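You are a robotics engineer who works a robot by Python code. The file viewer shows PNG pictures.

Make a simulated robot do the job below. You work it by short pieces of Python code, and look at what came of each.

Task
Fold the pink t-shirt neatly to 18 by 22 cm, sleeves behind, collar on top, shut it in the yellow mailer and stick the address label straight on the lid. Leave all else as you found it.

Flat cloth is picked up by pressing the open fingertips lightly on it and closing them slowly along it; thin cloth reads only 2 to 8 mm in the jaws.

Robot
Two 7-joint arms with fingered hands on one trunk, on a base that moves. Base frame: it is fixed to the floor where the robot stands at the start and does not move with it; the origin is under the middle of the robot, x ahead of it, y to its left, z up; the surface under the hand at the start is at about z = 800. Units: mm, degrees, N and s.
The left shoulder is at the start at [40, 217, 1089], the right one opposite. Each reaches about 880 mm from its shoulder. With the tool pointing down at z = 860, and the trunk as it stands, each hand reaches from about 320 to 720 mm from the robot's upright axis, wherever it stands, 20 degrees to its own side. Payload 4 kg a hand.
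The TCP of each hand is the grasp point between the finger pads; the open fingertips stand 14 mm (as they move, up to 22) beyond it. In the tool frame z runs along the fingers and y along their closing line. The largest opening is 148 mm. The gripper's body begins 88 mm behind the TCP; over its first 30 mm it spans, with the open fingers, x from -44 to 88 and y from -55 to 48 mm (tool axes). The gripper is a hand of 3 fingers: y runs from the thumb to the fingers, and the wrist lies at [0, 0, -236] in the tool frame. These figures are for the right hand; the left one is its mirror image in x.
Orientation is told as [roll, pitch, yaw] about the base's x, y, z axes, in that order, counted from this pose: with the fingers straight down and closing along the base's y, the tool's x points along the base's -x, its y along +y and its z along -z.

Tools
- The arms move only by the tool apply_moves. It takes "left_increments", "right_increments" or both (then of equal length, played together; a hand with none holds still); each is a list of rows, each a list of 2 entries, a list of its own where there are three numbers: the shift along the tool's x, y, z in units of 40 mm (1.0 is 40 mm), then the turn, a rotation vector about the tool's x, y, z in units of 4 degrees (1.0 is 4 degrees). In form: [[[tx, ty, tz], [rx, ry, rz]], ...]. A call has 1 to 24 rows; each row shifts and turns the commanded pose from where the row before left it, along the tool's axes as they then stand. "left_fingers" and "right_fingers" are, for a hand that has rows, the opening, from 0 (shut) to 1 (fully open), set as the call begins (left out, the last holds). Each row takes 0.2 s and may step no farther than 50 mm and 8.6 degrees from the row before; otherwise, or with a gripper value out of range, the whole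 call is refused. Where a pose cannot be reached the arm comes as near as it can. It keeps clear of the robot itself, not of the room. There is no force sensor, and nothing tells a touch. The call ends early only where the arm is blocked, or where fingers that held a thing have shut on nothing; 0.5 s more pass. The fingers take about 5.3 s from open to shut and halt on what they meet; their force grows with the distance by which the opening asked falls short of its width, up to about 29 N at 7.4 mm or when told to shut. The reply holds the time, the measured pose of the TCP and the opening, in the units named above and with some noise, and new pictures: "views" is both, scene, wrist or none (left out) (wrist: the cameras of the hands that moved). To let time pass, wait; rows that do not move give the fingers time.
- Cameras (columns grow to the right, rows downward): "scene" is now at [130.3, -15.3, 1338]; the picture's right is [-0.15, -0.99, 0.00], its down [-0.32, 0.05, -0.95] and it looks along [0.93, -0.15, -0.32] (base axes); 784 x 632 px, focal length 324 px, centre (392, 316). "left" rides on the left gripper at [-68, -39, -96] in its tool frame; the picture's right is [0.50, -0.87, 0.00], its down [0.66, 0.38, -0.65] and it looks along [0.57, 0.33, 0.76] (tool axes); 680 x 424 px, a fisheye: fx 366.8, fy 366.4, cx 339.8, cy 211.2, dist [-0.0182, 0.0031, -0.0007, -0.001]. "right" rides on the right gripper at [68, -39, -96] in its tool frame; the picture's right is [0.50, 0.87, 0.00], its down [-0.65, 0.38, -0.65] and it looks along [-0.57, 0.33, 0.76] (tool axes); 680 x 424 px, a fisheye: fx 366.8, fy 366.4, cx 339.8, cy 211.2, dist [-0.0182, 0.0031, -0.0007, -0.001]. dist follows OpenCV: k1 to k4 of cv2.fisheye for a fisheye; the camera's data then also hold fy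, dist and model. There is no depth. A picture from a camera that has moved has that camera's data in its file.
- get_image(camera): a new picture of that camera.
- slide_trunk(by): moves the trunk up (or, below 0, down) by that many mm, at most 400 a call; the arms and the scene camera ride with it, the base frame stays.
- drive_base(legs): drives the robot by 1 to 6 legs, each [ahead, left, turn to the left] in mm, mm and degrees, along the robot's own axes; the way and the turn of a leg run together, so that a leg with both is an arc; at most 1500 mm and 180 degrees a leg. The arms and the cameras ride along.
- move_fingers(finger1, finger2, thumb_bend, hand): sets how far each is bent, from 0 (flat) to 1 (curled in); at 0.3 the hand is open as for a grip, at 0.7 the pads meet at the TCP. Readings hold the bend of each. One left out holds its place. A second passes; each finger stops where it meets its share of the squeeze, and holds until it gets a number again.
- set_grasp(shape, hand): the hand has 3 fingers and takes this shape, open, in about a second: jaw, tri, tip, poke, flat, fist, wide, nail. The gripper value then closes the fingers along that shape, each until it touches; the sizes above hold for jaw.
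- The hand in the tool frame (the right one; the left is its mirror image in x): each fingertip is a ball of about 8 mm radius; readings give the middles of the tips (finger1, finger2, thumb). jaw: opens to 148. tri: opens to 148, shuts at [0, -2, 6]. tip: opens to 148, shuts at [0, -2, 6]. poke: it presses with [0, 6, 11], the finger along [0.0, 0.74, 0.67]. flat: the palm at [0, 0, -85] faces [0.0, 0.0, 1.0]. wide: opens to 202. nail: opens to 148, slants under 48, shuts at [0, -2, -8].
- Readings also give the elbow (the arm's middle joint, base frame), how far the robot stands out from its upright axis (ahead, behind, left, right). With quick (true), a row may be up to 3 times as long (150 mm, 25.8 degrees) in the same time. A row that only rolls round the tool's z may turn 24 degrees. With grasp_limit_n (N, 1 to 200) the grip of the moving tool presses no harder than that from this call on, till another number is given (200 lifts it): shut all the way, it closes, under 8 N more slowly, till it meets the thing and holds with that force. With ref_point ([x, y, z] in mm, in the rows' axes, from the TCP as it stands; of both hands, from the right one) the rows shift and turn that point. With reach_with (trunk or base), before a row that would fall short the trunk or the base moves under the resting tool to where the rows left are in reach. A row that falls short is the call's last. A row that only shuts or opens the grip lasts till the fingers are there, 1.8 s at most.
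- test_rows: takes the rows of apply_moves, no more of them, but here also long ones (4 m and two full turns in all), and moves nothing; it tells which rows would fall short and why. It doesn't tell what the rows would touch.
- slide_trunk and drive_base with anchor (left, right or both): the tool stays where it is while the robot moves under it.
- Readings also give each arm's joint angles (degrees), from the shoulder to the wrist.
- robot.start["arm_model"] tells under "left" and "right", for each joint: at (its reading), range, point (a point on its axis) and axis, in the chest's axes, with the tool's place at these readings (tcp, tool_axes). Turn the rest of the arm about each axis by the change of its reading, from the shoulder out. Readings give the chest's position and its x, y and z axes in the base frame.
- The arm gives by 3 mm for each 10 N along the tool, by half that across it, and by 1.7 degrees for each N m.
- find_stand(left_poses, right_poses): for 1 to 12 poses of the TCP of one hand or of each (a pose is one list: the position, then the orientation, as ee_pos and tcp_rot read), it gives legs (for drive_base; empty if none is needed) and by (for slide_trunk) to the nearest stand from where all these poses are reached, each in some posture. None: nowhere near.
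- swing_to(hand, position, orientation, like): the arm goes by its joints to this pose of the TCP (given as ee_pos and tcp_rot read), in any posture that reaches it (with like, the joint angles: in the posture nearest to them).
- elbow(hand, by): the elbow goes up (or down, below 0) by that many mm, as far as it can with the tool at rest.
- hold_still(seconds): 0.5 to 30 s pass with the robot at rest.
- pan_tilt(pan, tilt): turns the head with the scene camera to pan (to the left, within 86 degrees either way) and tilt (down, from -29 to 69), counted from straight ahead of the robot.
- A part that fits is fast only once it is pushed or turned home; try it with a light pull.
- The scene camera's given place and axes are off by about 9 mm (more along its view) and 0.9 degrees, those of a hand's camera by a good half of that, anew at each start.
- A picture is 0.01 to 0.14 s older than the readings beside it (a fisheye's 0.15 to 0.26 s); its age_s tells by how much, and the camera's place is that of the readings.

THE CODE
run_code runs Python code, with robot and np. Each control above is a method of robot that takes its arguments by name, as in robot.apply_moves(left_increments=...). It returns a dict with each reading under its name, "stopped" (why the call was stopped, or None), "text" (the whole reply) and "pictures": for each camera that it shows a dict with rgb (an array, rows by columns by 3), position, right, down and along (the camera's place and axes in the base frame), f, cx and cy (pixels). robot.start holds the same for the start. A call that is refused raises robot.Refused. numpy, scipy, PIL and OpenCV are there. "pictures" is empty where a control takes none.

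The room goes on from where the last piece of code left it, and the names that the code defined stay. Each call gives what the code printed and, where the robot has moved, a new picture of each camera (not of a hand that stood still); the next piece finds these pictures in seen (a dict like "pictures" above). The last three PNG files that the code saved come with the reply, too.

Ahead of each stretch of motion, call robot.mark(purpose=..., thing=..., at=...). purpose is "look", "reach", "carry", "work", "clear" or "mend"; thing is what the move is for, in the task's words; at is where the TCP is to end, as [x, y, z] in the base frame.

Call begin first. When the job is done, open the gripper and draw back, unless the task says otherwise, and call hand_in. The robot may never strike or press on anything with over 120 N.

Request:
begin()

```text
The code runs in /workdir/runs/start0.
clock: 0.0
left_ee_pos: [506.3, 301.9, 1057.0]
left_tcp_rot: [0.0, 0.1, 0.0]
left_width: 147.8
left_shape: jaw
left_bend: [0.3, 0.3, 0.3]
left_fingertips: [[-71.2, 40.9, 6.0], [70.0, 41.0, 5.1], [0.1, -81.8, 5.6]]
left_joint angles: [118.9, 46.0, -97.7, 86.8, -118.5, 131.1, -95.8]
left_elbow: [283.0, 458.0, 1218.0]
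right_ee_pos: [439.9, -105.7, 1058.8]
right_tcp_rot: [0.0, 0.2, -0.2]
right_width: 147.8
right_shape: jaw
right_bend: [0.3, 0.3, 0.3]
right_fingertips: [[70.7, 40.8, 6.4], [-71.1, 41.0, 6.4], [-0.3, -81.8, 6.3]]
right_joint angles: [110.4, 27.7, -79.1, 101.2, -117.1, 133.7, 119.1]
right_elbow: [354.0, -360.0, 1211.0]
trunk travel left (down, up): [-259.0, 247.0]
robot x, y, heading: [-3.7, 0.3, 0.1]
stands out: [600.0, 280.0, 530.0, 430.0]
chest position: [5.0, 0.8, 1088.1]
chest axes: [[1.0, 0.0, -0.0046], [0.0, 1.0, -0.0007], [0.0046, 0.0007, 1.0]]
head pan, tilt: [-8.8, 18.7]
at 0 s; pictures: scene, right, left
```

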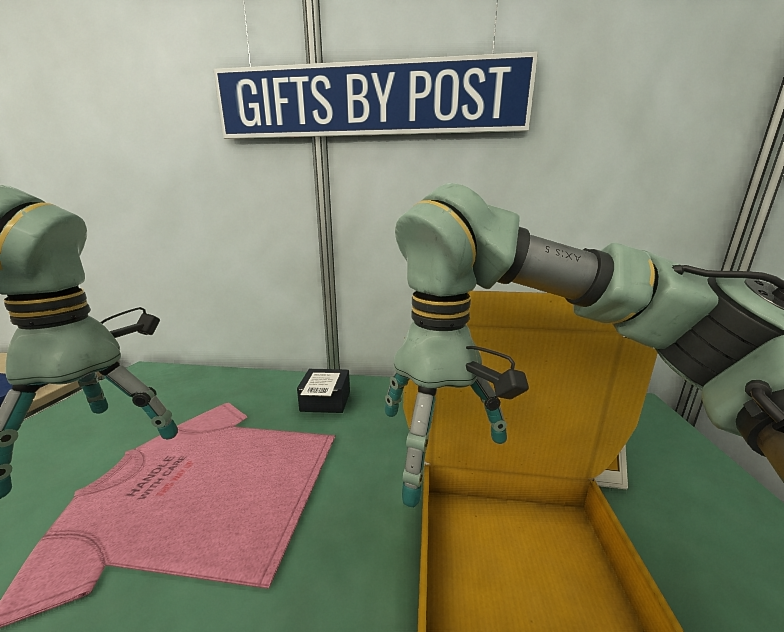

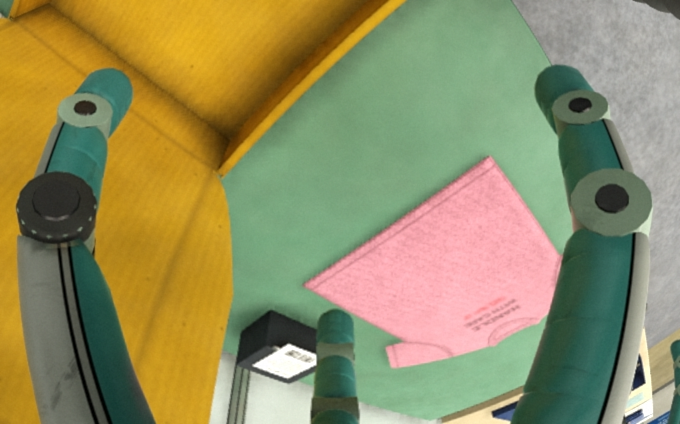

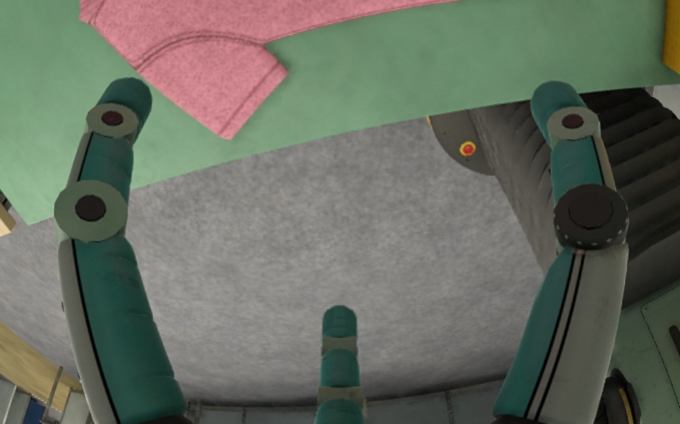

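```python
import json
s=robot.start
for k,v in s.items():
    if k=='pictures':
        for c,p in v.items():
            print(c,{kk:(vv if kk!='rgb' else vv.shape) for kk,vv in p.items()})
    else: print(k,':',v)
print([m for m in dir(robot) if not m.startswith('_')])
```

```text
stopped : None
text : clock: 0.0
left_ee_pos: [506.3, 301.9, 1057.0]
left_tcp_rot: [0.0, 0.1, 0.0]
left_width: 147.8
left_shape: jaw
left_bend: [0.3, 0.3, 0.3]
left_fingertips: [[-71.2, 40.9, 6.0], [70.0, 41.0, 5.1], [0.1, -81.8, 5.6]]
left_joint angles: [118.9, 46.0, -97.7, 86.8, -118.5, 131.1, -95.8]
left_elbow: [283.0, 458.0, 1218.0]
right_ee_pos: [439.9, -105.7, 1058.8]
right_tcp_rot: [0.0, 0.2, -0.2]
right_width: 147.8
right_shape: jaw
right_bend: [0.3, 0.3, 0.3]
right_fingertips: [[70.7, 40.8, 6.4], [-71.1, 41.0, 6.4], [-0.3, -81.8, 6.3]]
right_joint angles: [110.4, 27.7, -79.1, 101.2, -117.1, 133.7, 119.1]
right_elbow: [354.0, -360.0, 1211.0]
trunk travel left (down, up): [-259.0, 247.0]
robot x, y, heading: [-3.7, 0.3, 0.1]
stands out: [600.0, 280.0, 530.0, 430.0]
chest position: [5.0, 0.8, 1088.1]
chest axes: [[1.0, 0.0, -0.0046], [0.0, 1.0, -0.0007], [0.0046, 0.0007, 1.0]]
head pan, tilt: [-8.8, 18.7]
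clock : 0.0
left_ee_pos : [506.3, 301.9, 1057.0]
left_tcp_rot : [0.0, 0.1, 0.0]
left_width : 147.8
left_shape : jaw
left_bend : [0.3, 0.3, 0.3]
left_fingertips : [[-71.2, 40.9, 6.0], [70.0, 41.0, 5.1], [0.1, -81.8, 5.6]]
left_joint angles : [118.9, 46.0, -97.7, 86.8, -118.5, 131.1, -95.8]
left_elbow : [283.0, 458.0, 1218.0]
right_ee_pos : [439.9, -105.7, 1058.8]
right_tcp_rot : [0.0, 0.2, -0.2]
right_width : 147.8
right_shape : jaw
right_bend : [0.3, 0.3, 0.3]
right_fingertips : [[70.7, 40.8, 6.4], [-71.1, 41.0, 6.4], [-0.3, -81.8, 6.3]]
right_joint angles : [110.4, 27.7, -79.1, 101.2, -117.1, 133.7, 119.1]
right_elbow : [354.0, -360.0, 1211.0]
trunk travel left (down, up) : [-259.0, 247.0]
robot x, y, heading : [-3.7, 0.3, 0.1]
stands out : [600.0, 280.0, 530.0, 430.0]
chest position : [5.0, 0.8, 1088.1]
chest axes : [[1.0, 0.0, -0.0046], [0.0, 1.0, -0.0007], [0.0046, 0.0007, 1.0]]
head pan, tilt : [-8.8, 18.7]
scene {'position': array([ 130.3,  -15.3, 1338. ]), 'right': array([-0.1538, -0.9881,  0.0014]), 'down': array([-0.3205,  0.0485, -0.946 ]), 'along': array([ 0.9347, -0.1459, -0.3241]), 'f': 323.7, 'cx': 392.0, 'cy': 316.0, 'age_s': 0.044, 'rgb': (632, 784, 3)}
right {'position': array([ 371.3, -143.6, 1155.2]), 'right': array([-0.4973,  0.8676,  0.0019]), 'down': array([0.6589, 0.3763, 0.6513]), 'along': array([ 0.5644,  0.3251, -0.7588]), 'f': 366.8, 'cx': 339.8, 'cy': 211.2, 'fy': 366.4, 'dist': array([-0.0182,  0.0031, -0.0007, -0.001 ]), 'model': 'fisheye', 'age_s': 0.177, 'rgb': (424, 680, 3)}
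left {'position': array([ 573.6,  264. , 1152.9]), 'right': array([-0.4998, -0.8661,  0.0016]), 'down': array([-0.6541,  0.3787,  0.6548]), 'along': array([-0.5677,  0.3263, -0.7558]), 'f': 366.8, 'cx': 339.8, 'cy': 211.2, 'fy': 366.4, 'dist': array([-0.0182,  0.0031, -0.0007, -0.001 ]), 'model': 'fisheye', 'age_s': 0.23, 'rgb': (424, 680, 3)}
arm_model : {'left': {'at': [118.85, 45.95, -97.67, 86.78, -118.46, 131.09, -95.84], 'range': [[-66.0, 170.0], [-23.0, 147.0], [-147.0, 147.0], [2.0, 144.0], [-164.0, 164.0], [-164.0, 164.0], [-172.0, 172.0]], 'point': [[35.0, 145.6, 1.1], [35.0, 215.8, 1.1], [101.6, 294.5, 38.3], [277.5, 457.5, 131.8], [358.6, 422.6, 163.6], [494.7, 300.3, 210.5], [495.1, 300.3, 155.5]], 'axis': [[0.0, -1.0, -0.0007], [-0.4866, -0.0006, 0.8737], [-0.6074, -0.7185, -0.3388], [0.3983, 0.0935, -0.9125], [-0.7203, 0.6478, -0.2481], [-0.0923, 0.861, 0.5002], [-0.0082, -0.0008, 1.0]], 'slides': [False, False, False, False, False, False, False], 'tcp': [496.6, 300.5, -25.2], 'tool_axes': [[-1.0, -0.0001, -0.0082], [-0.0001, 1.0, 0.0008], [0.0082, 0.0008, -1.0]]}, 'right': {'at': [110.35, 27.69, -79.15, 101.21, -117.13, 133.68, 119.09], 'range': [[-66.0, 170.0], [-23.0, 147.0], [-147.0, 147.0], [2.0, 144.0], [-164.0, 164.0], [-164.0, 164.0], [-172.0, 172.0]], 'point': [[35.0, -147.2, 0.9], [35.0, -217.3, 0.8], [125.8, -268.3, 35.0], [348.5, -361.0, 124.7], [392.2, -285.8, 159.9], [428.7, -107.7, 211.0], [429.0, -107.6, 156.0]], 'axis': [[0.0, -1.0, -0.0007], [0.3521, 0.0007, -0.936], [0.8287, -0.465, 0.3114], [-0.4277, -0.1673, 0.8883], [0.1929, 0.9432, 0.2705], [-0.4152, 0.759, -0.5015], [0.0063, 0.0017, -1.0]], 'slides': [False, False, False, False, False, False, False], 'tcp': [430.2, -107.3, -24.7], 'tool_axes': [[-1.0, 0.0036, -0.0063], [0.0036, 1.0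, 0.0018], [0.0063, 0.0017, -1.0]]}}
['Refused', 'start']
at 0 s; pictures: none, as the robot has not moved
```

```python
import numpy as np, cv2
from PIL import Image
from scipy.spatial.transform import Rotation as Rot
np.set_printoptions(precision=1,suppress=True,linewidth=150)
def ray(p,u,v):
    x=(u-p['cx'])/p['f']; y=(v-p['cy'])/p.get('fy',p['f'])
    if p.get('model')=='fisheye':
        td=np.hypot(x,y); k=p['dist']; t=td
        for _ in range(10):
            t=td/(1+k[0]*t**2+k[1]*t**4+k[2]*t**6+k[3]*t**8)
        if td>1e-9:
            d=np.array([np.sin(t)*x/td,np.sin(t)*y/td,np.cos(t)])
        else: d=np.array([0,0,1.])
    else:
        d=np.array([x,y,1.]); d/=np.linalg.norm(d)
    return d[0]*np.array(p['right'])+d[1]*np.array(p['down'])+d[2]*np.array(p['along'])
def onz(p,u,v,z=800):
    d=ray(p,u,v); o=np.array(p['position']); return o+d*(z-o[2])/d[2]
def proj(p,P):
    P=np.atleast_2d(np.array(P,float))-np.array(p['position'])
    x=P@np.array(p['right']); y=P@np.array(p['down']); z=P@np.array(p['along'])
    if p.get('model')=='fisheye':
        r=np.hypot(x,y)+1e-12; t=np.arctan2(r,z); k=p['dist']
        td=t*(1+k[0]*t**2+k[1]*t**4+k[2]*t**6+k[3]*t**8)
        return np.stack([p['cx']+p['f']*td*x/r,p['cy']+p['fy']*td*y/r],-1)
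    z=np.maximum(z,1e-6)
    return np.stack([p['cx']+p['f']*x/z,p['cy']+p['f']*y/z],-1)
def tri(obs):
    A=np.zeros((3,3));b=np.zeros(3)
    for p,u,v in obs:
        d=ray(p,u,v);o=np.array(p['position']);M=np.eye(3)-np.outer(d,d);A+=M;b+=M@o
    X=np.linalg.solve(A,b)
    return X,[float(np.round(np.linalg.norm(np.cross(X-np.array(p['position']),ray(p,u,v))),1)) for p,u,v in obs]
def save(img,name): Image.fromarray(img).save(name)
def crop(p,u0,v0,u1,v1,k=3,name='c.png',grid=20,gain=1.0):
    im=p['rgb'] if isinstance(p,dict) else p
    c=cv2.resize(np.ascontiguousarray(im[v0:v1,u0:u1]),None,fx=k,fy=k,interpolation=cv2.INTER_CUBIC)
    if gain!=1.0: c=np.clip(c.astype(float)*gain,0,255).astype(np.uint8)
    if grid:
        for u in range((u0//grid+1)*grid,u1,grid):
            x=int((u-u0+.5)*k); cv2.line(c,(x,0),(x,7),(255,255,255),1); cv2.putText(c,str(u),(x-12,18),0,0.35,(255,255,255),1)
        for v in range((v0//grid+1)*grid,v1,grid):
            y=int((v-v0+.5)*k); cv2.line(c,(0,y),(7,y),(255,255,255),1); cv2.putText(c,str(v),(9,y+4),0,0.35,(255,255,255),1)
    save(c,name); return c
def ortho(p,x0,x1,y0,y1,z=800,k=1.5,name='o.png',grid=50,pts=None):
    # picture up = +x, picture left = +y
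    xs=np.arange(x1,x0,-1/k); ys=np.arange(y1,y0,-1/k)
    X,Y=np.meshgrid(xs,ys,indexing='ij')
    uv=proj(p,np.stack([X.ravel(),Y.ravel(),np.full(X.size,z)],-1)).reshape(X.shape+(2,)).astype(np.float32)
    c=cv2.remap(np.ascontiguousarray(p['rgb']),uv[...,0],uv[...,1],cv2.INTER_CUBIC)
    raw=c.copy()
    if grid:
        o=c.copy()
        for x in range(int(np.ceil(x0/grid))*grid,int(x1),grid):
            r=int(round((x1-x)*k)); cv2.line(o,(0,r),(c.shape[1],r),(255,255,255),1); cv2.putText(c,str(x),(2,r-2),0,0.4,(255,255,255),1);cv2.putText(o,str(x),(2,r-2),0,0.4,(255,255,255),1)
        for y in range(int(np.ceil(y0/grid))*grid,int(y1),grid):
            r=int(round((y1-y)*k)); cv2.line(o,(r,0),(r,c.shape[0]),(255,255,255),1); cv2.putText(c,str(y),(r+2,12),0,0.4,(255,255,255),1);cv2.putText(o,str(y),(r+2,12),0,0.4,(255,255,255),1)
        c=cv2.addWeighted(c,0.75,o,0.25,0)
    if pts is not None:
        for q in pts: cv2.circle(c,(int(round((y1-q[1])*k)),int(round((x1-q[0])*k))),3,(0,0,255),1)
    if name: save(c,name)
    return raw
P0=robot.start['pictures']
robot.mark(purpose='look',thing='pink t-shirt and yellow mailer',at=[439.9,-105.7,1058.8])
r=robot.pan_tilt(pan=0,tilt=52)
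S1=r['pictures']['scene']
print(r['text'])
ortho(S1,200,950,-650,700,k=1.0)
```

```text
clock: 1.4
left_ee_pos: [506.5, 301.9, 1056.6]
left_tcp_rot: [-0.1, 0.1, 0.0]
left_width: 147.8
left_shape: jaw
left_bend: [0.3, 0.3, 0.3]
left_fingertips: [[-71.2, 40.9, 6.0], [70.0, 41.0, 5.1], [0.1, -81.8, 5.6]]
left_joint angles: [118.8, 45.9, -97.7, 86.7, -118.4, 131.1, -95.9]
left_elbow: [283.0, 458.0, 1218.0]
right_ee_pos: [440.0, -105.8, 1058.7]
right_tcp_rot: [0.0, 0.2, -0.2]
right_width: 147.8
right_shape: jaw
right_bend: [0.3, 0.3, 0.3]
right_fingertips: [[70.7, 40.8, 6.4], [-71.1, 41.0, 6.4], [-0.3, -81.8, 6.3]]
right_joint angles: [110.4, 27.7, -79.2, 101.1, -117.1, 133.7, 119.0]
right_elbow: [354.0, -360.0, 1212.0]
trunk travel left (down, up): [-259.0, 247.0]
robot x, y, heading: [-3.7, 0.3, 0.1]
stands out: [600.0, 280.0, 530.0, 430.0]
chest position: [5.0, 0.8, 1088.1]
chest axes: [[1.0, 0.0, -0.0046], [0.0, 1.0, -0.0007], [0.0046, 0.0007, 1.0]]
head pan, tilt: [0.1, 51.9]
at 1 s; pictures: scene, o.png
```

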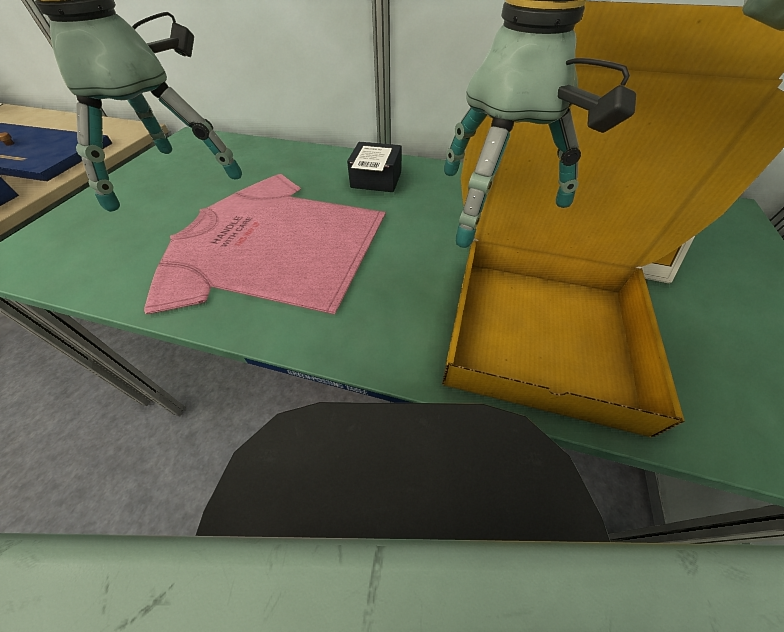

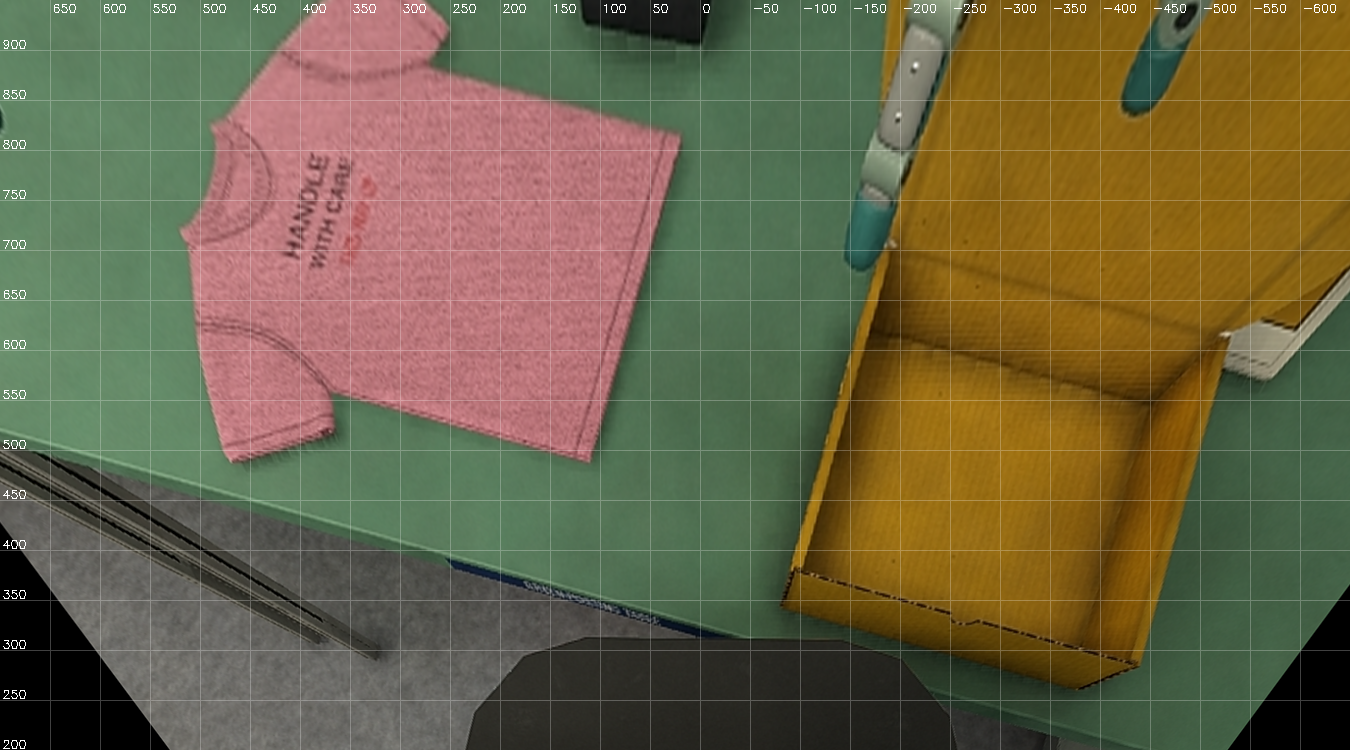

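```python
def avg(cam,n=6):
    ps=[robot.get_image(camera=cam) for _ in range(n)]
    ps=[(p['pictures'][cam] if 'pictures' in p else p) for p in ps]
    q=dict(ps[-1]); q['rgb']=np.mean([p['rgb'].astype(float) for p in ps],0).round().astype(np.uint8)
    for k in ['position','right','down','along']: q[k]=np.mean([p[k] for p in ps],0)
    return q
S1=avg('scene')
print({k:v for k,v in S1.items() if k!='rgb'})
crop(S1,420,0,784,450,k=3,name='a.png',gain=1.3)
crop(S1,330,120,430,210,k=10,name='b.png',gain=1.3)
crop(P0['scene'],380,260,700,632,k=3,name='c.png',gain=1.3)
```

```text
{'position': array([ 109. ,    1. , 1281.8]), 'right': array([ 0., -1.,  0.]), 'down': array([-0.8, -0. , -0.6]), 'along': array([ 0.6,  0. , -0.8]), 'f': 323.7, 'cx': 392.0, 'cy': 316.0, 'age_s': 0.027}
at 1 s; pictures: a.png, b.png, c.png
```

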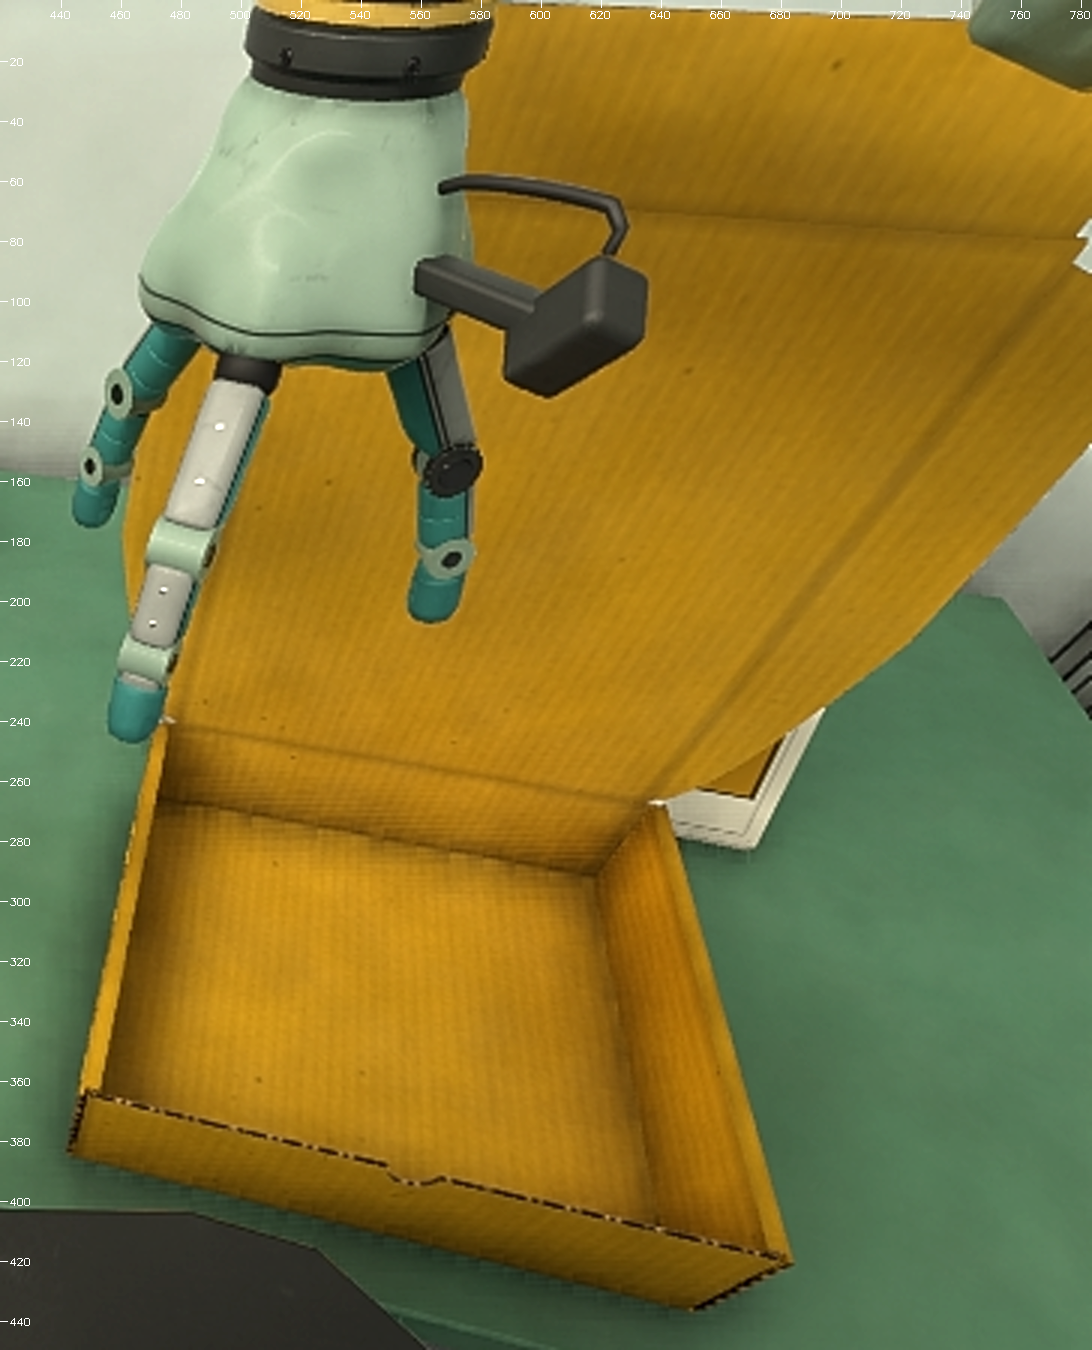

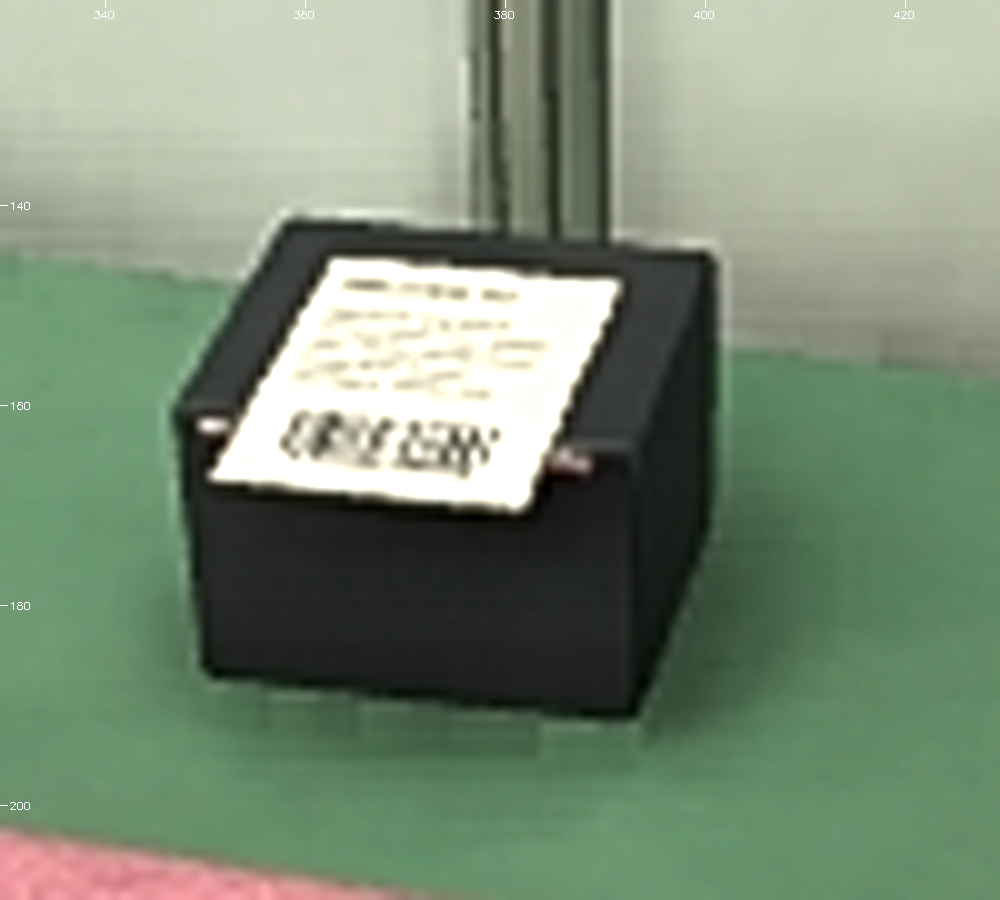

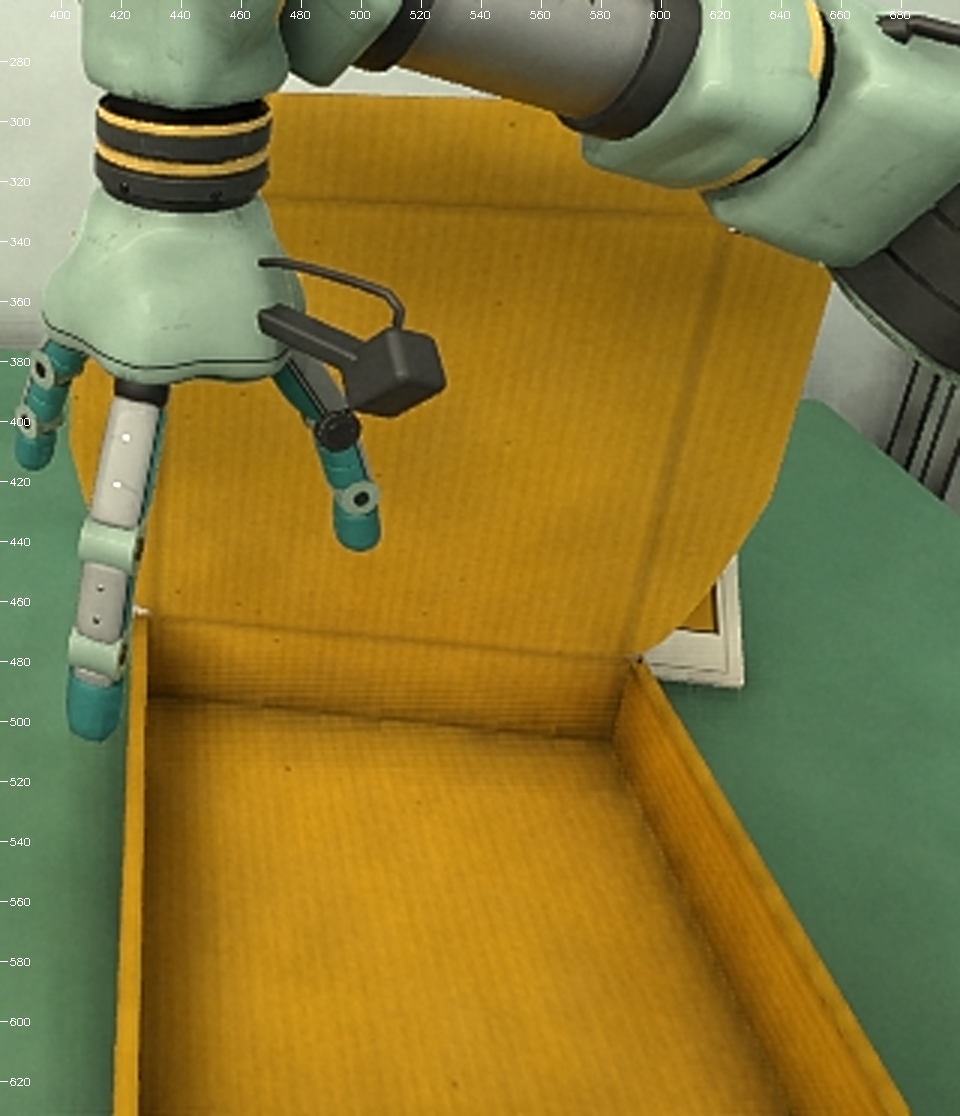

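```python
R0=np.diag([-1.,1,-1])
def RM(rpy): return Rot.from_euler('xyz',rpy,degrees=True).as_matrix()@R0
def RPY(R): return Rot.from_matrix(R@R0.T).as_euler('xyz',degrees=True)
def tips(r,h): return np.array(r[h+'_ee_pos'])+np.array(r[h+'_fingertips'])@RM(r[h+'_tcp_rot']).T
last=r
for h in ['left','right']:
    print(h,tips(r,h),proj(S1,tips(r,h)))
im=S1['rgb'].copy()
def overlay(p,pts,u0,v0,u1,v1,k=5,name='a.png',rad=None,gain=1.0,lines=None):
    c=crop(p,u0,v0,u1,v1,k=k,name=name,gain=gain)
    if pts is not None:
      for P in pts:
        u,v=proj(p,P)[0]
        rr=3 if rad is None else int(rad*p['f']/np.linalg.norm(P-p['position'])*k)
        cv2.circle(c,(int((u-u0+.5)*k),int((v-v0+.5)*k)),rr,(255,0,0),1)
    if lines is not None:
      for A,B in lines:
        uv=proj(p,np.linspace(A,B,12))
        cv2.polylines(c,[((uv-[u0,v0]+.5)*k).astype(np.int32)],False,(0,0,255),1)
    save(c,name)
overlay(S1,tips(r,'left'),80,120,260,230,k=6,name='a.png',rad=8)
overlay(S1,tips(r,'right'),430,140,600,260,k=6,name='b.png',rad=8)
crop(S1,130,160,400,330,k=5,name='c.png')
```

```text
left [[ 577.7  342.8 1050.4]
 [ 436.5  342.9 1051.6]
 [ 506.4  220.1 1051.1]] [[157.2 158.3]
 [103.2 216. ]
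 [225.9 184.5]]
right [[ 369.4  -64.8 1052.5]
 [ 511.2  -65.  1052.1]
 [ 440.  -187.6 1052.4]] [[454.7 254.1]
 [442.3 182.2]
 [551.3 214.4]]
at 1 s; pictures: a.png, b.png, c.png
```

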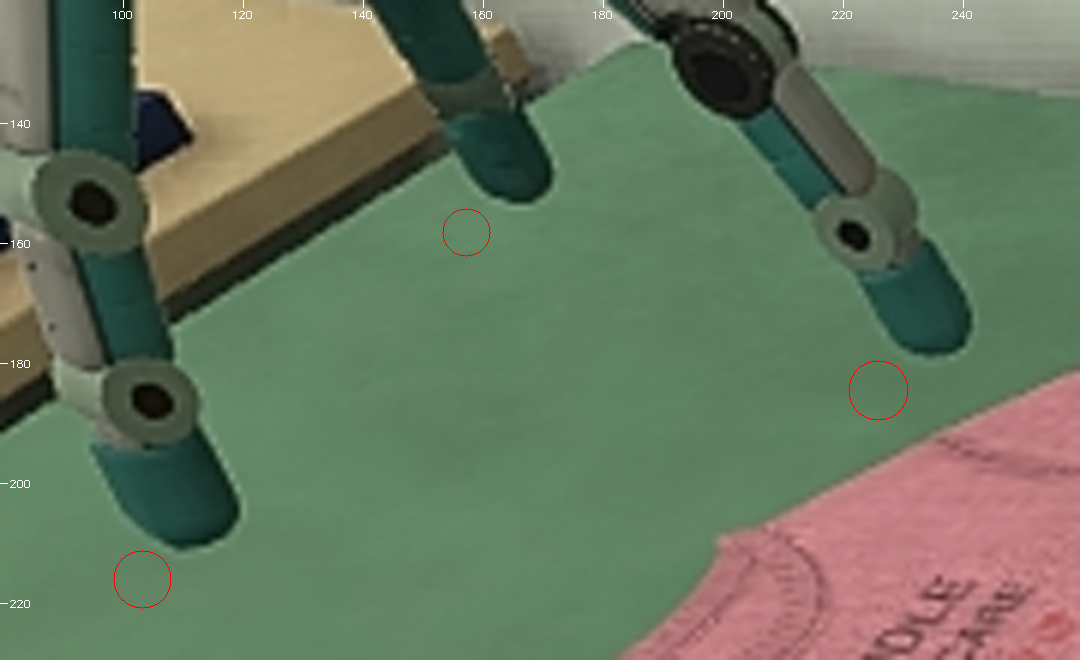

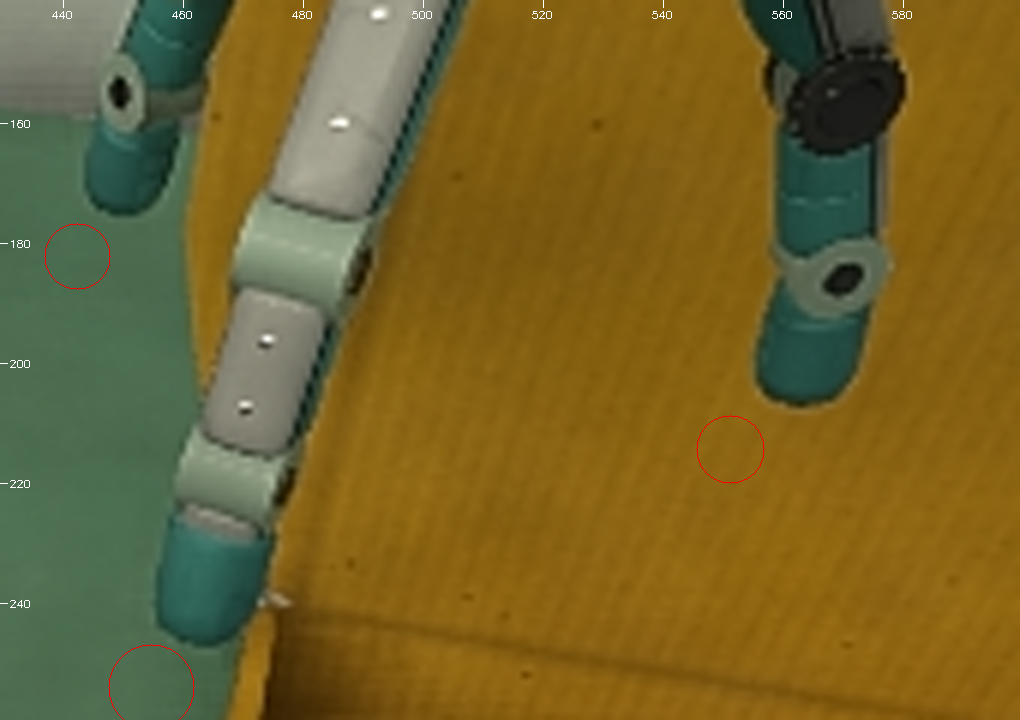

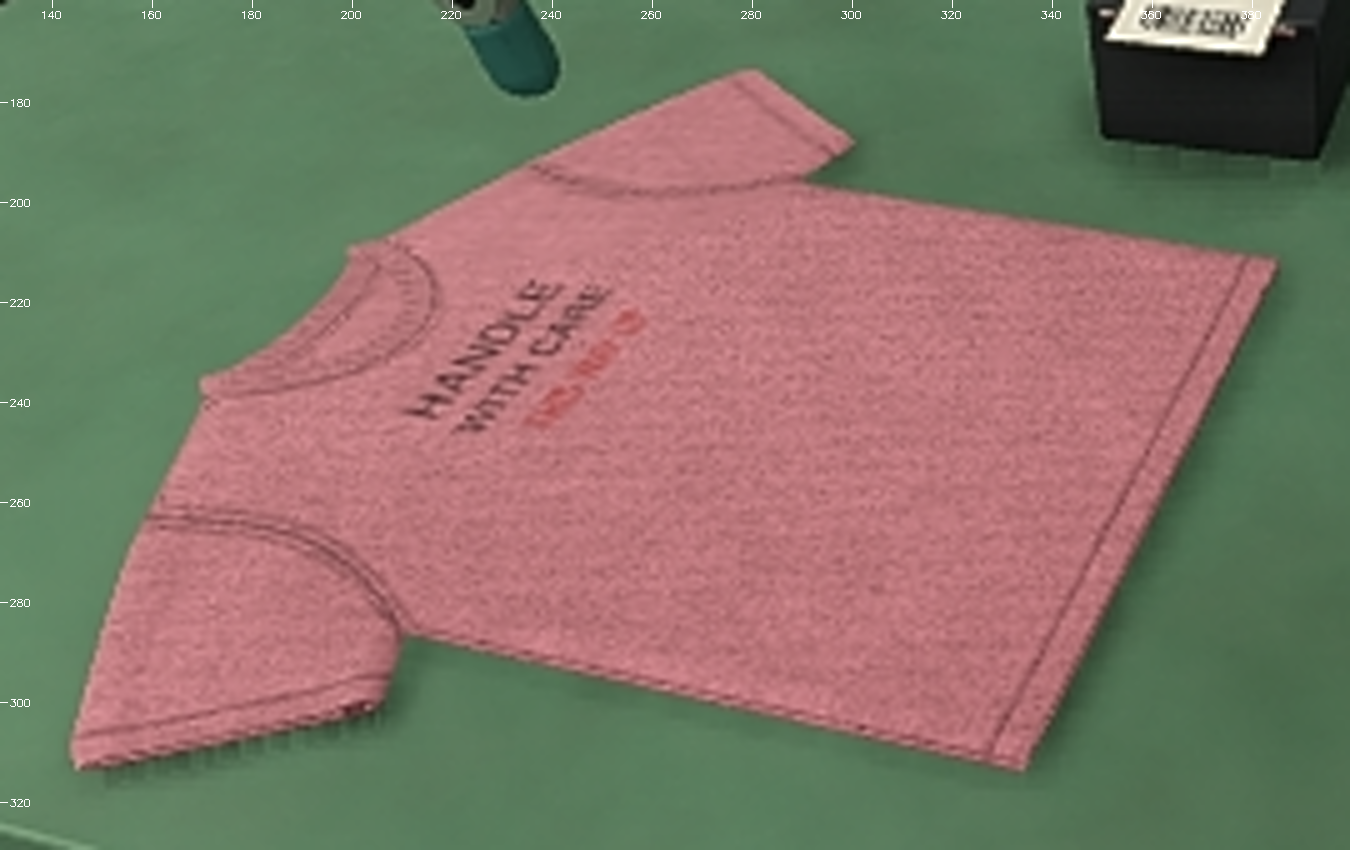

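```python
R1=avg('right'); L1=avg('left')
overlay(R1,tips(r,'right'),0,0,680,424,k=2,name='a.png',rad=8)
overlay(L1,tips(r,'left'),0,0,680,424,k=2,name='b.png',rad=8)
overlay(P0['scene'],np.vstack([tips(robot.start,'left'),tips(robot.start,'right')]),0,360,540,632,k=3,name='c.png',rad=8)
```

```text
at 1 s; pictures: a.png, b.png, c.png
```

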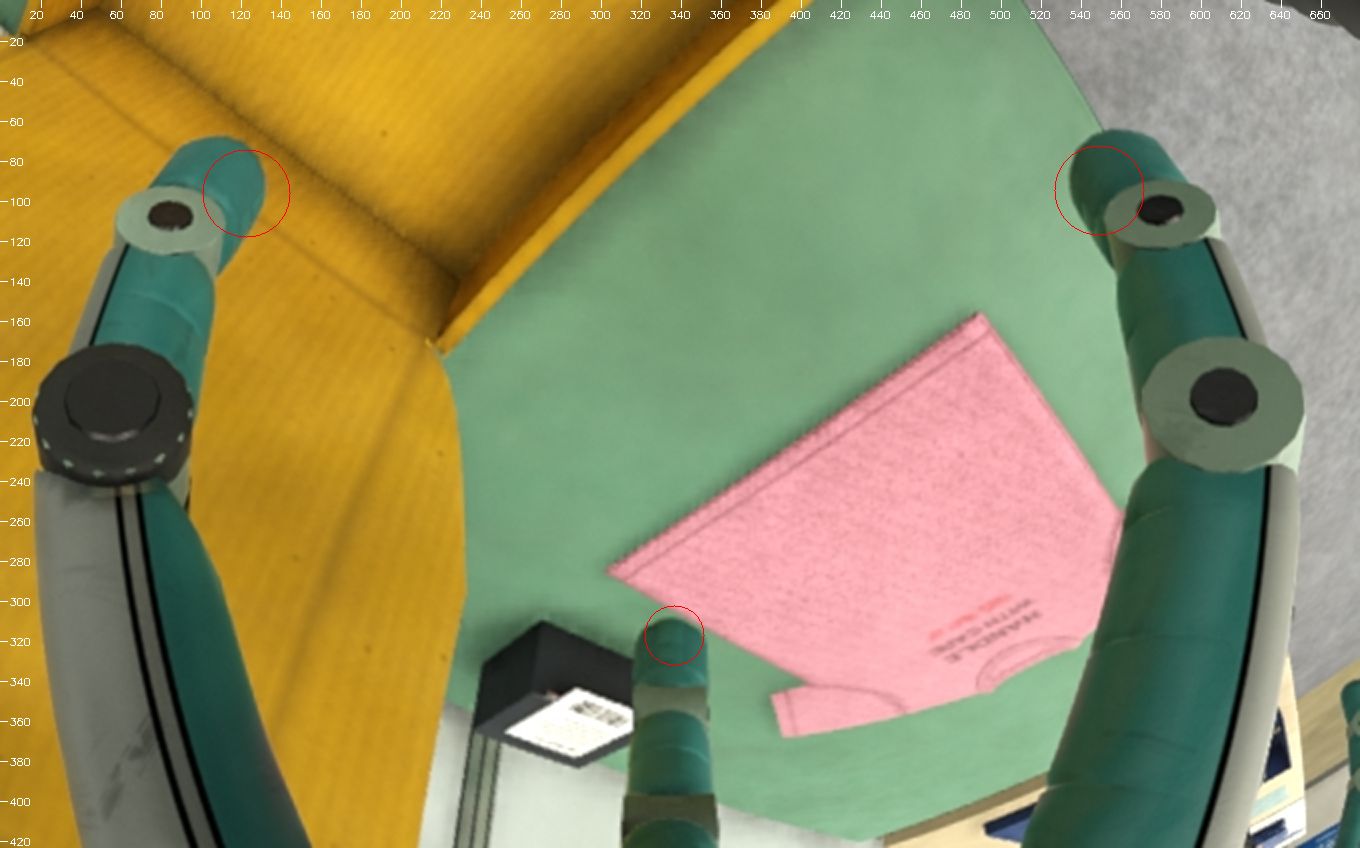

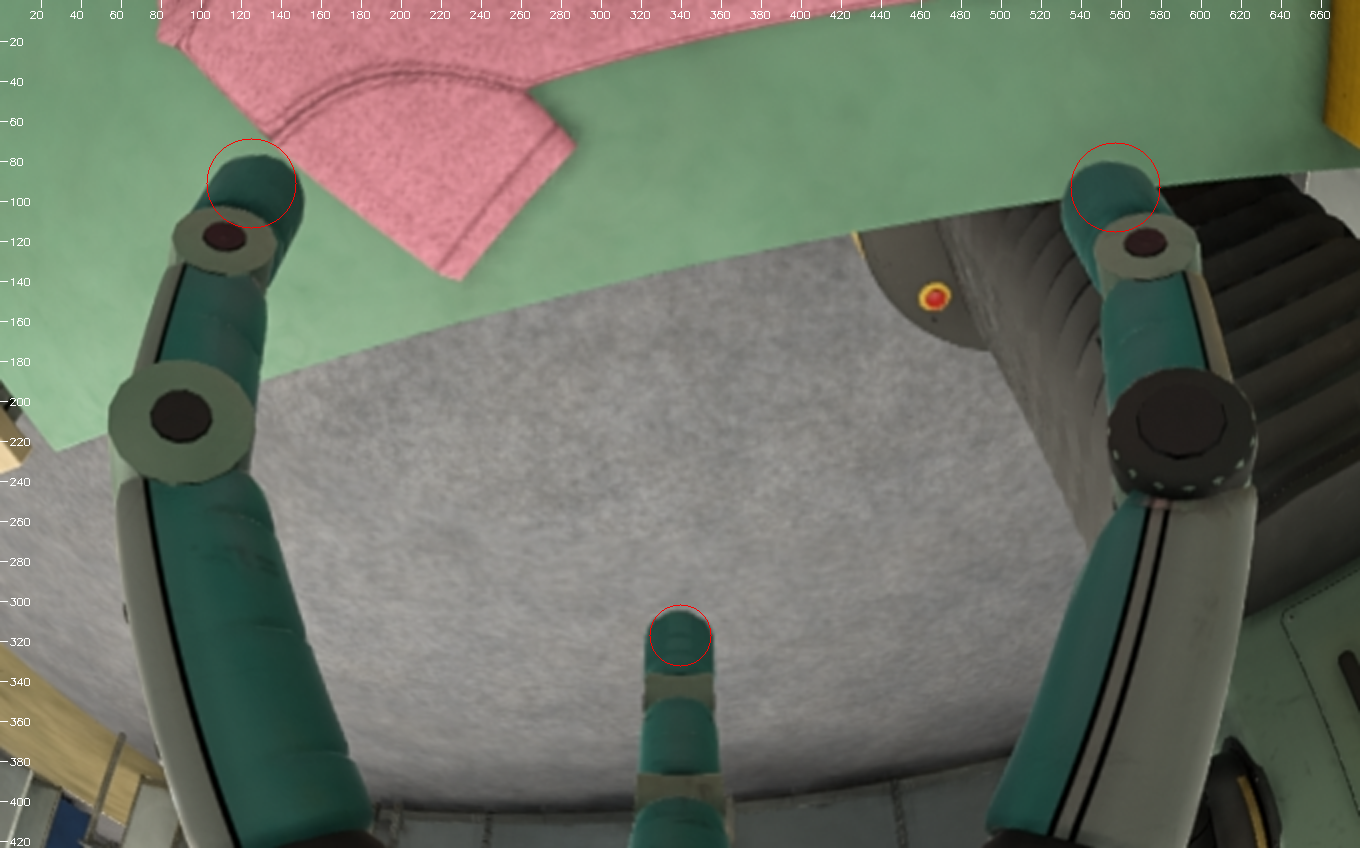

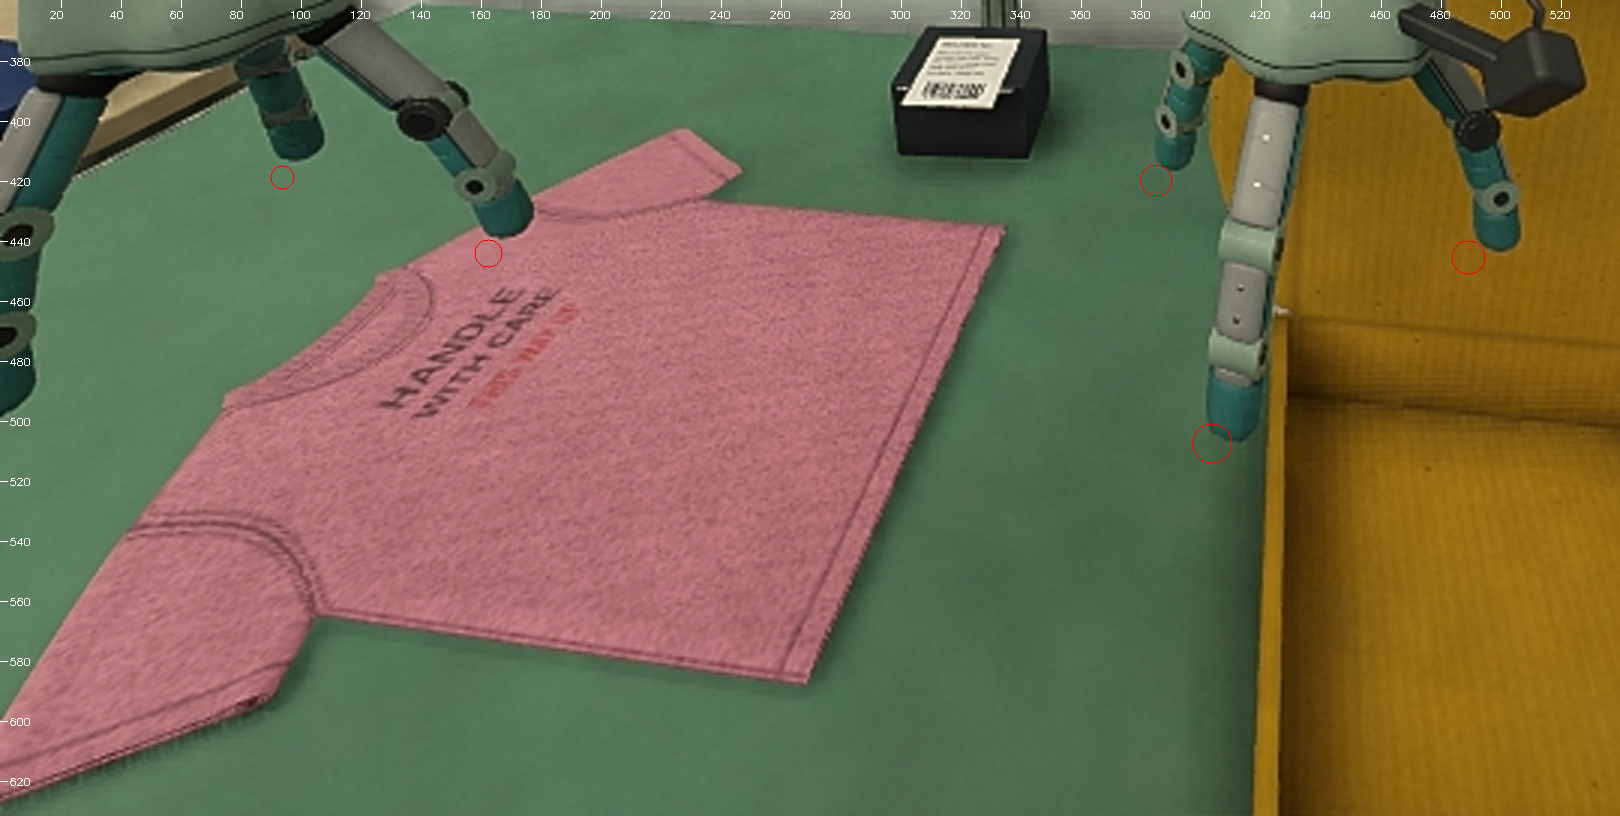

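```python
from scipy.optimize import least_squares
CAL={'scene':np.zeros(6),'left':np.zeros(6),'right':np.zeros(6)}
def fix(p,cam,c=None):
    c=CAL[cam] if c is None else c
    q=dict(p); B=np.stack([p['right'],p['down'],p['along']],1)
    q['position']=np.array(p['position'])+B@c[:3]
    B2=B@Rot.from_rotvec(np.radians(c[3:])).as_matrix()
    q['right'],q['down'],q['along']=B2.T
    return q
views={'S1':(S1,'scene'),'S0':(P0['scene'],'scene'),'R1':(R1,'right'),'L1':(L1,'left')}
OBS={
'hemF':{'S1':(385.3,211.5),'S0':(334.8,435.2),'R1':(302.5,285)},
'hemN':{'S1':(334.5,313.5),'S0':(268.5,587.8),'R1':(489.5,155.5)},
'pitN':{'S1':(209.9,286.1),'S0':(104.8,564.2),'L1':(263.5,42.5)},
'tipN':{'S1':(144.5,313.5),'L1':(230,140.5)},
'colN':{'S1':(169.5,235.5),'S0':(74.5,490.8),'R1':(538.5,323.5),'L1':(78,19.5)},
'colF':{'S1':(199.5,209.1),'S0':(125.2,451.5),'R1':(495.5,345.5)},
'tipF':{'S1':(279.9,173.1),'S0':(227.8,401.8),'R1':(391,368.5)},
'lowF':{'S1':(300.7,188.1),'S0':(246.8,416.5),'R1':(385,346.5)},
'lowN':{'S1':(205.5,301.1),'L1':(288,72.5)},
'labFR':{'S1':(382.2,170.6),'S0':(330.5,395.8),'R1':(287.5,343)},
'labBR':{'S1':(391.7,147.8),'S0':(339.8,372.5),'R1':(253,363)},
'labBL':{'S1':(362.8,145.2),'S0':(311.8,371.5),'R1':(287,378)},
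'dFR':{'S1':(393.2,191.2),'S0':(342.5,412.2),'R1':(271,309.5)},
'dBRt':{'S1':(401.3,145),'S0':(348.5,369.2),'R1':(236,365)},
'boxFL':{'S1':(442.2,383.8),'L1':(661,59.5)},
'hingeL':{'S1':(474.5,240.2),'R1':(219.5,173.5)},
}
ZP={'hemF':2,'hemN':2,'pitN':2,'tipN':2,'colN':2,'colF':2,'tipF':2,'dFR':0,'boxFL':0}
tl,tr=tips(r,'left'),tips(r,'right'); tl0,tr0=tips(robot.start,'left'),tips(robot.start,'right')
KN=[('S1',tl[0],(166.3,148.2),1.0),('S1',tl[1],(111.8,203.8),1.0),('S1',tl[2],(235,172.5),1.0),('S1',tr[0],(463.5,239),1.0),('S1',tr[1],(450,169.3),1.0),('S1',tr[2],(563,199.5),1.0),
('S0',tl0[0],(100.2,406.5),1.0),('S0',tl0[2],(169.5,431.5),1.0),('S0',tr0[0],(410.8,498.8),1.0),('S0',tr0[1],(390.5,410.5),1.0),('S0',tr0[2],(498.8,436.5),1.0),
('R1',tr[2],(109.5,90),3),('R1',tr[0],(557,87),3),('R1',tr[1],(335,324.5),3),
('L1',tl[0],(129.5,99),3),('L1',tl[2],(552.5,102.5),3),('L1',tl[1],(339,320.5),3)]
def BA():
    names=list(OBS)
    X0=[tri([(fix(*views[v]),*uv) for v,uv in OBS[n].items()])[0] for n in names]
    def res(x):
        cal={'scene':x[:6],'left':x[6:12],'right':x[12:18]}; zt=x[18]; X=x[19:].reshape(-1,3)
        V={k:fix(p,c,cal[c]) for k,(p,c) in views.items()}
        e=[]
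        for n,P in zip(names,X):
            for v,uv in OBS[n].items(): e+=list((proj(V[v],P)[0]-uv)/0.8)
            if n in ZP: e.append((P[2]-zt-ZP[n])/1.5)
        for v,P,uv,s in KN: e+=list((proj(V[v],P)[0]-uv)/s)
        e+=list(x[:6]/[7,7,9,.8,.8,.8])+list(x[6:12]/[4,4,5,.5,.5,.5])+list(x[12:18]/[4,4,5,.5,.5,.5])
        return np.array(e)
    x0=np.concatenate([CAL['scene'],CAL['left'],CAL['right'],[800],np.ravel(X0)])
    s=least_squares(res,x0,loss='soft_l1')
    cov=np.linalg.inv(s.jac.T@s.jac); sd=np.sqrt(np.diag(cov))
    x=s.x; CAL['scene'],CAL['left'],CAL['right']=x[:6],x[6:12],x[12:18]
    print('cal',{k:np.round(v,2).tolist() for k,v in CAL.items()},'zt',x[18],'+-',sd[18],'rms',np.sqrt(np.mean(s.fun**2)))
    return dict(zip(names,x[19:].reshape(-1,3))),x[18],s
PTS,ZT,sol=BA()
for n,P in PTS.items(): print(n,P)
print(np.round(sol.fun,1))
```

```text
cal {'scene': [-2.45, 17.3, 6.04, 0.39, -0.95, -0.28], 'left': [-0.28, -2.66, -3.68, -0.46, 0.11, -0.45], 'right': [0.37, 0.35, 6.58, 0.12, 0.31, 0.04]} zt 801.2680662076581 +- 2.206211174735878 rms 0.5823886531046846
hemF [788.1  34.2 803. ]
hemN [468.7 119.1 802.8]
pitN [535.1 372.3 803.5]
tipN [464.  469.9 803.9]
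colN [692.9 525.5 803.2]
colF [796.1 496.4 803.2]
tipF [970.9 336.1 803.4]
lowF [892.1 263.  803. ]
lowN [495.8 368.4 804. ]
labFR [852.   42.7 872.6]
labBR [957.7  21.4 876.2]
labBL [989.4 100.4 870.5]
dFR [880.3  17.4 801.5]
dBRt [978.7  -3.3 876.3]
boxFL [330.3 -66.7 801. ]
hingeL [ 601.1 -143.8  865.6]
[ 0.4  0.   0.1 -0.3  0.3  0.  -0.2  0.1  0.  -0.1 -0.5  0.3 -0.3 -0.3  1.4  0.1  0.7  0.1 -0.6  1.1  0.1  0.1  0.5 -0.2 -0.1  0.4  0.2  0.1 -0.2
 -0.2 -0.   0.1  0.1  0.  -0.   0.1  0.3 -0.  -0.4  0.1 -0.  -0.   0.  -0.  -0.2 -0.3 -0.1 -0.4  0.1 -0.2  0.4  0.3  0.  -0.   0.4  0.  -0.  -0.
  0.  -0.1 -0.1  0.1 -0.5  0.1 -0.4 -0.   0.8 -0.1  1.  -0.4  2.  -0.6 -0.   0.7  0.1  0.   0.  -0.2  0.2 -0.3 -0.2 -0.3 -0.2  0.2 -0.  -0.4  0.
  0.   0.1 -0.3 -0.4  0.2  0.6 -0.2 -0.2  0.1  0.1  0.   0.1 -0.7 -0.3 -0.3 -1.5 -1.7 -0.2  0.6 -0.3  1.   0.3 -0.1  0.8 -0.   0.8 -1.7  0.5  0.1
 -2.4  1.   0.5 -0.6  0.4  0.   0.2 -0.1  0.5 -0.3 -1.1  0.3 -0.6  0.4  0.1 -0.  -1.2 -0.3  2.5  0.7  0.5 -1.2 -0.4 -0.1 -0.7 -0.7 -0.9  0.2 -0.9
  0.1  0.1  1.3  0.2  0.6  0.1]
at 1 s; pictures: none, as the robot has not moved
```

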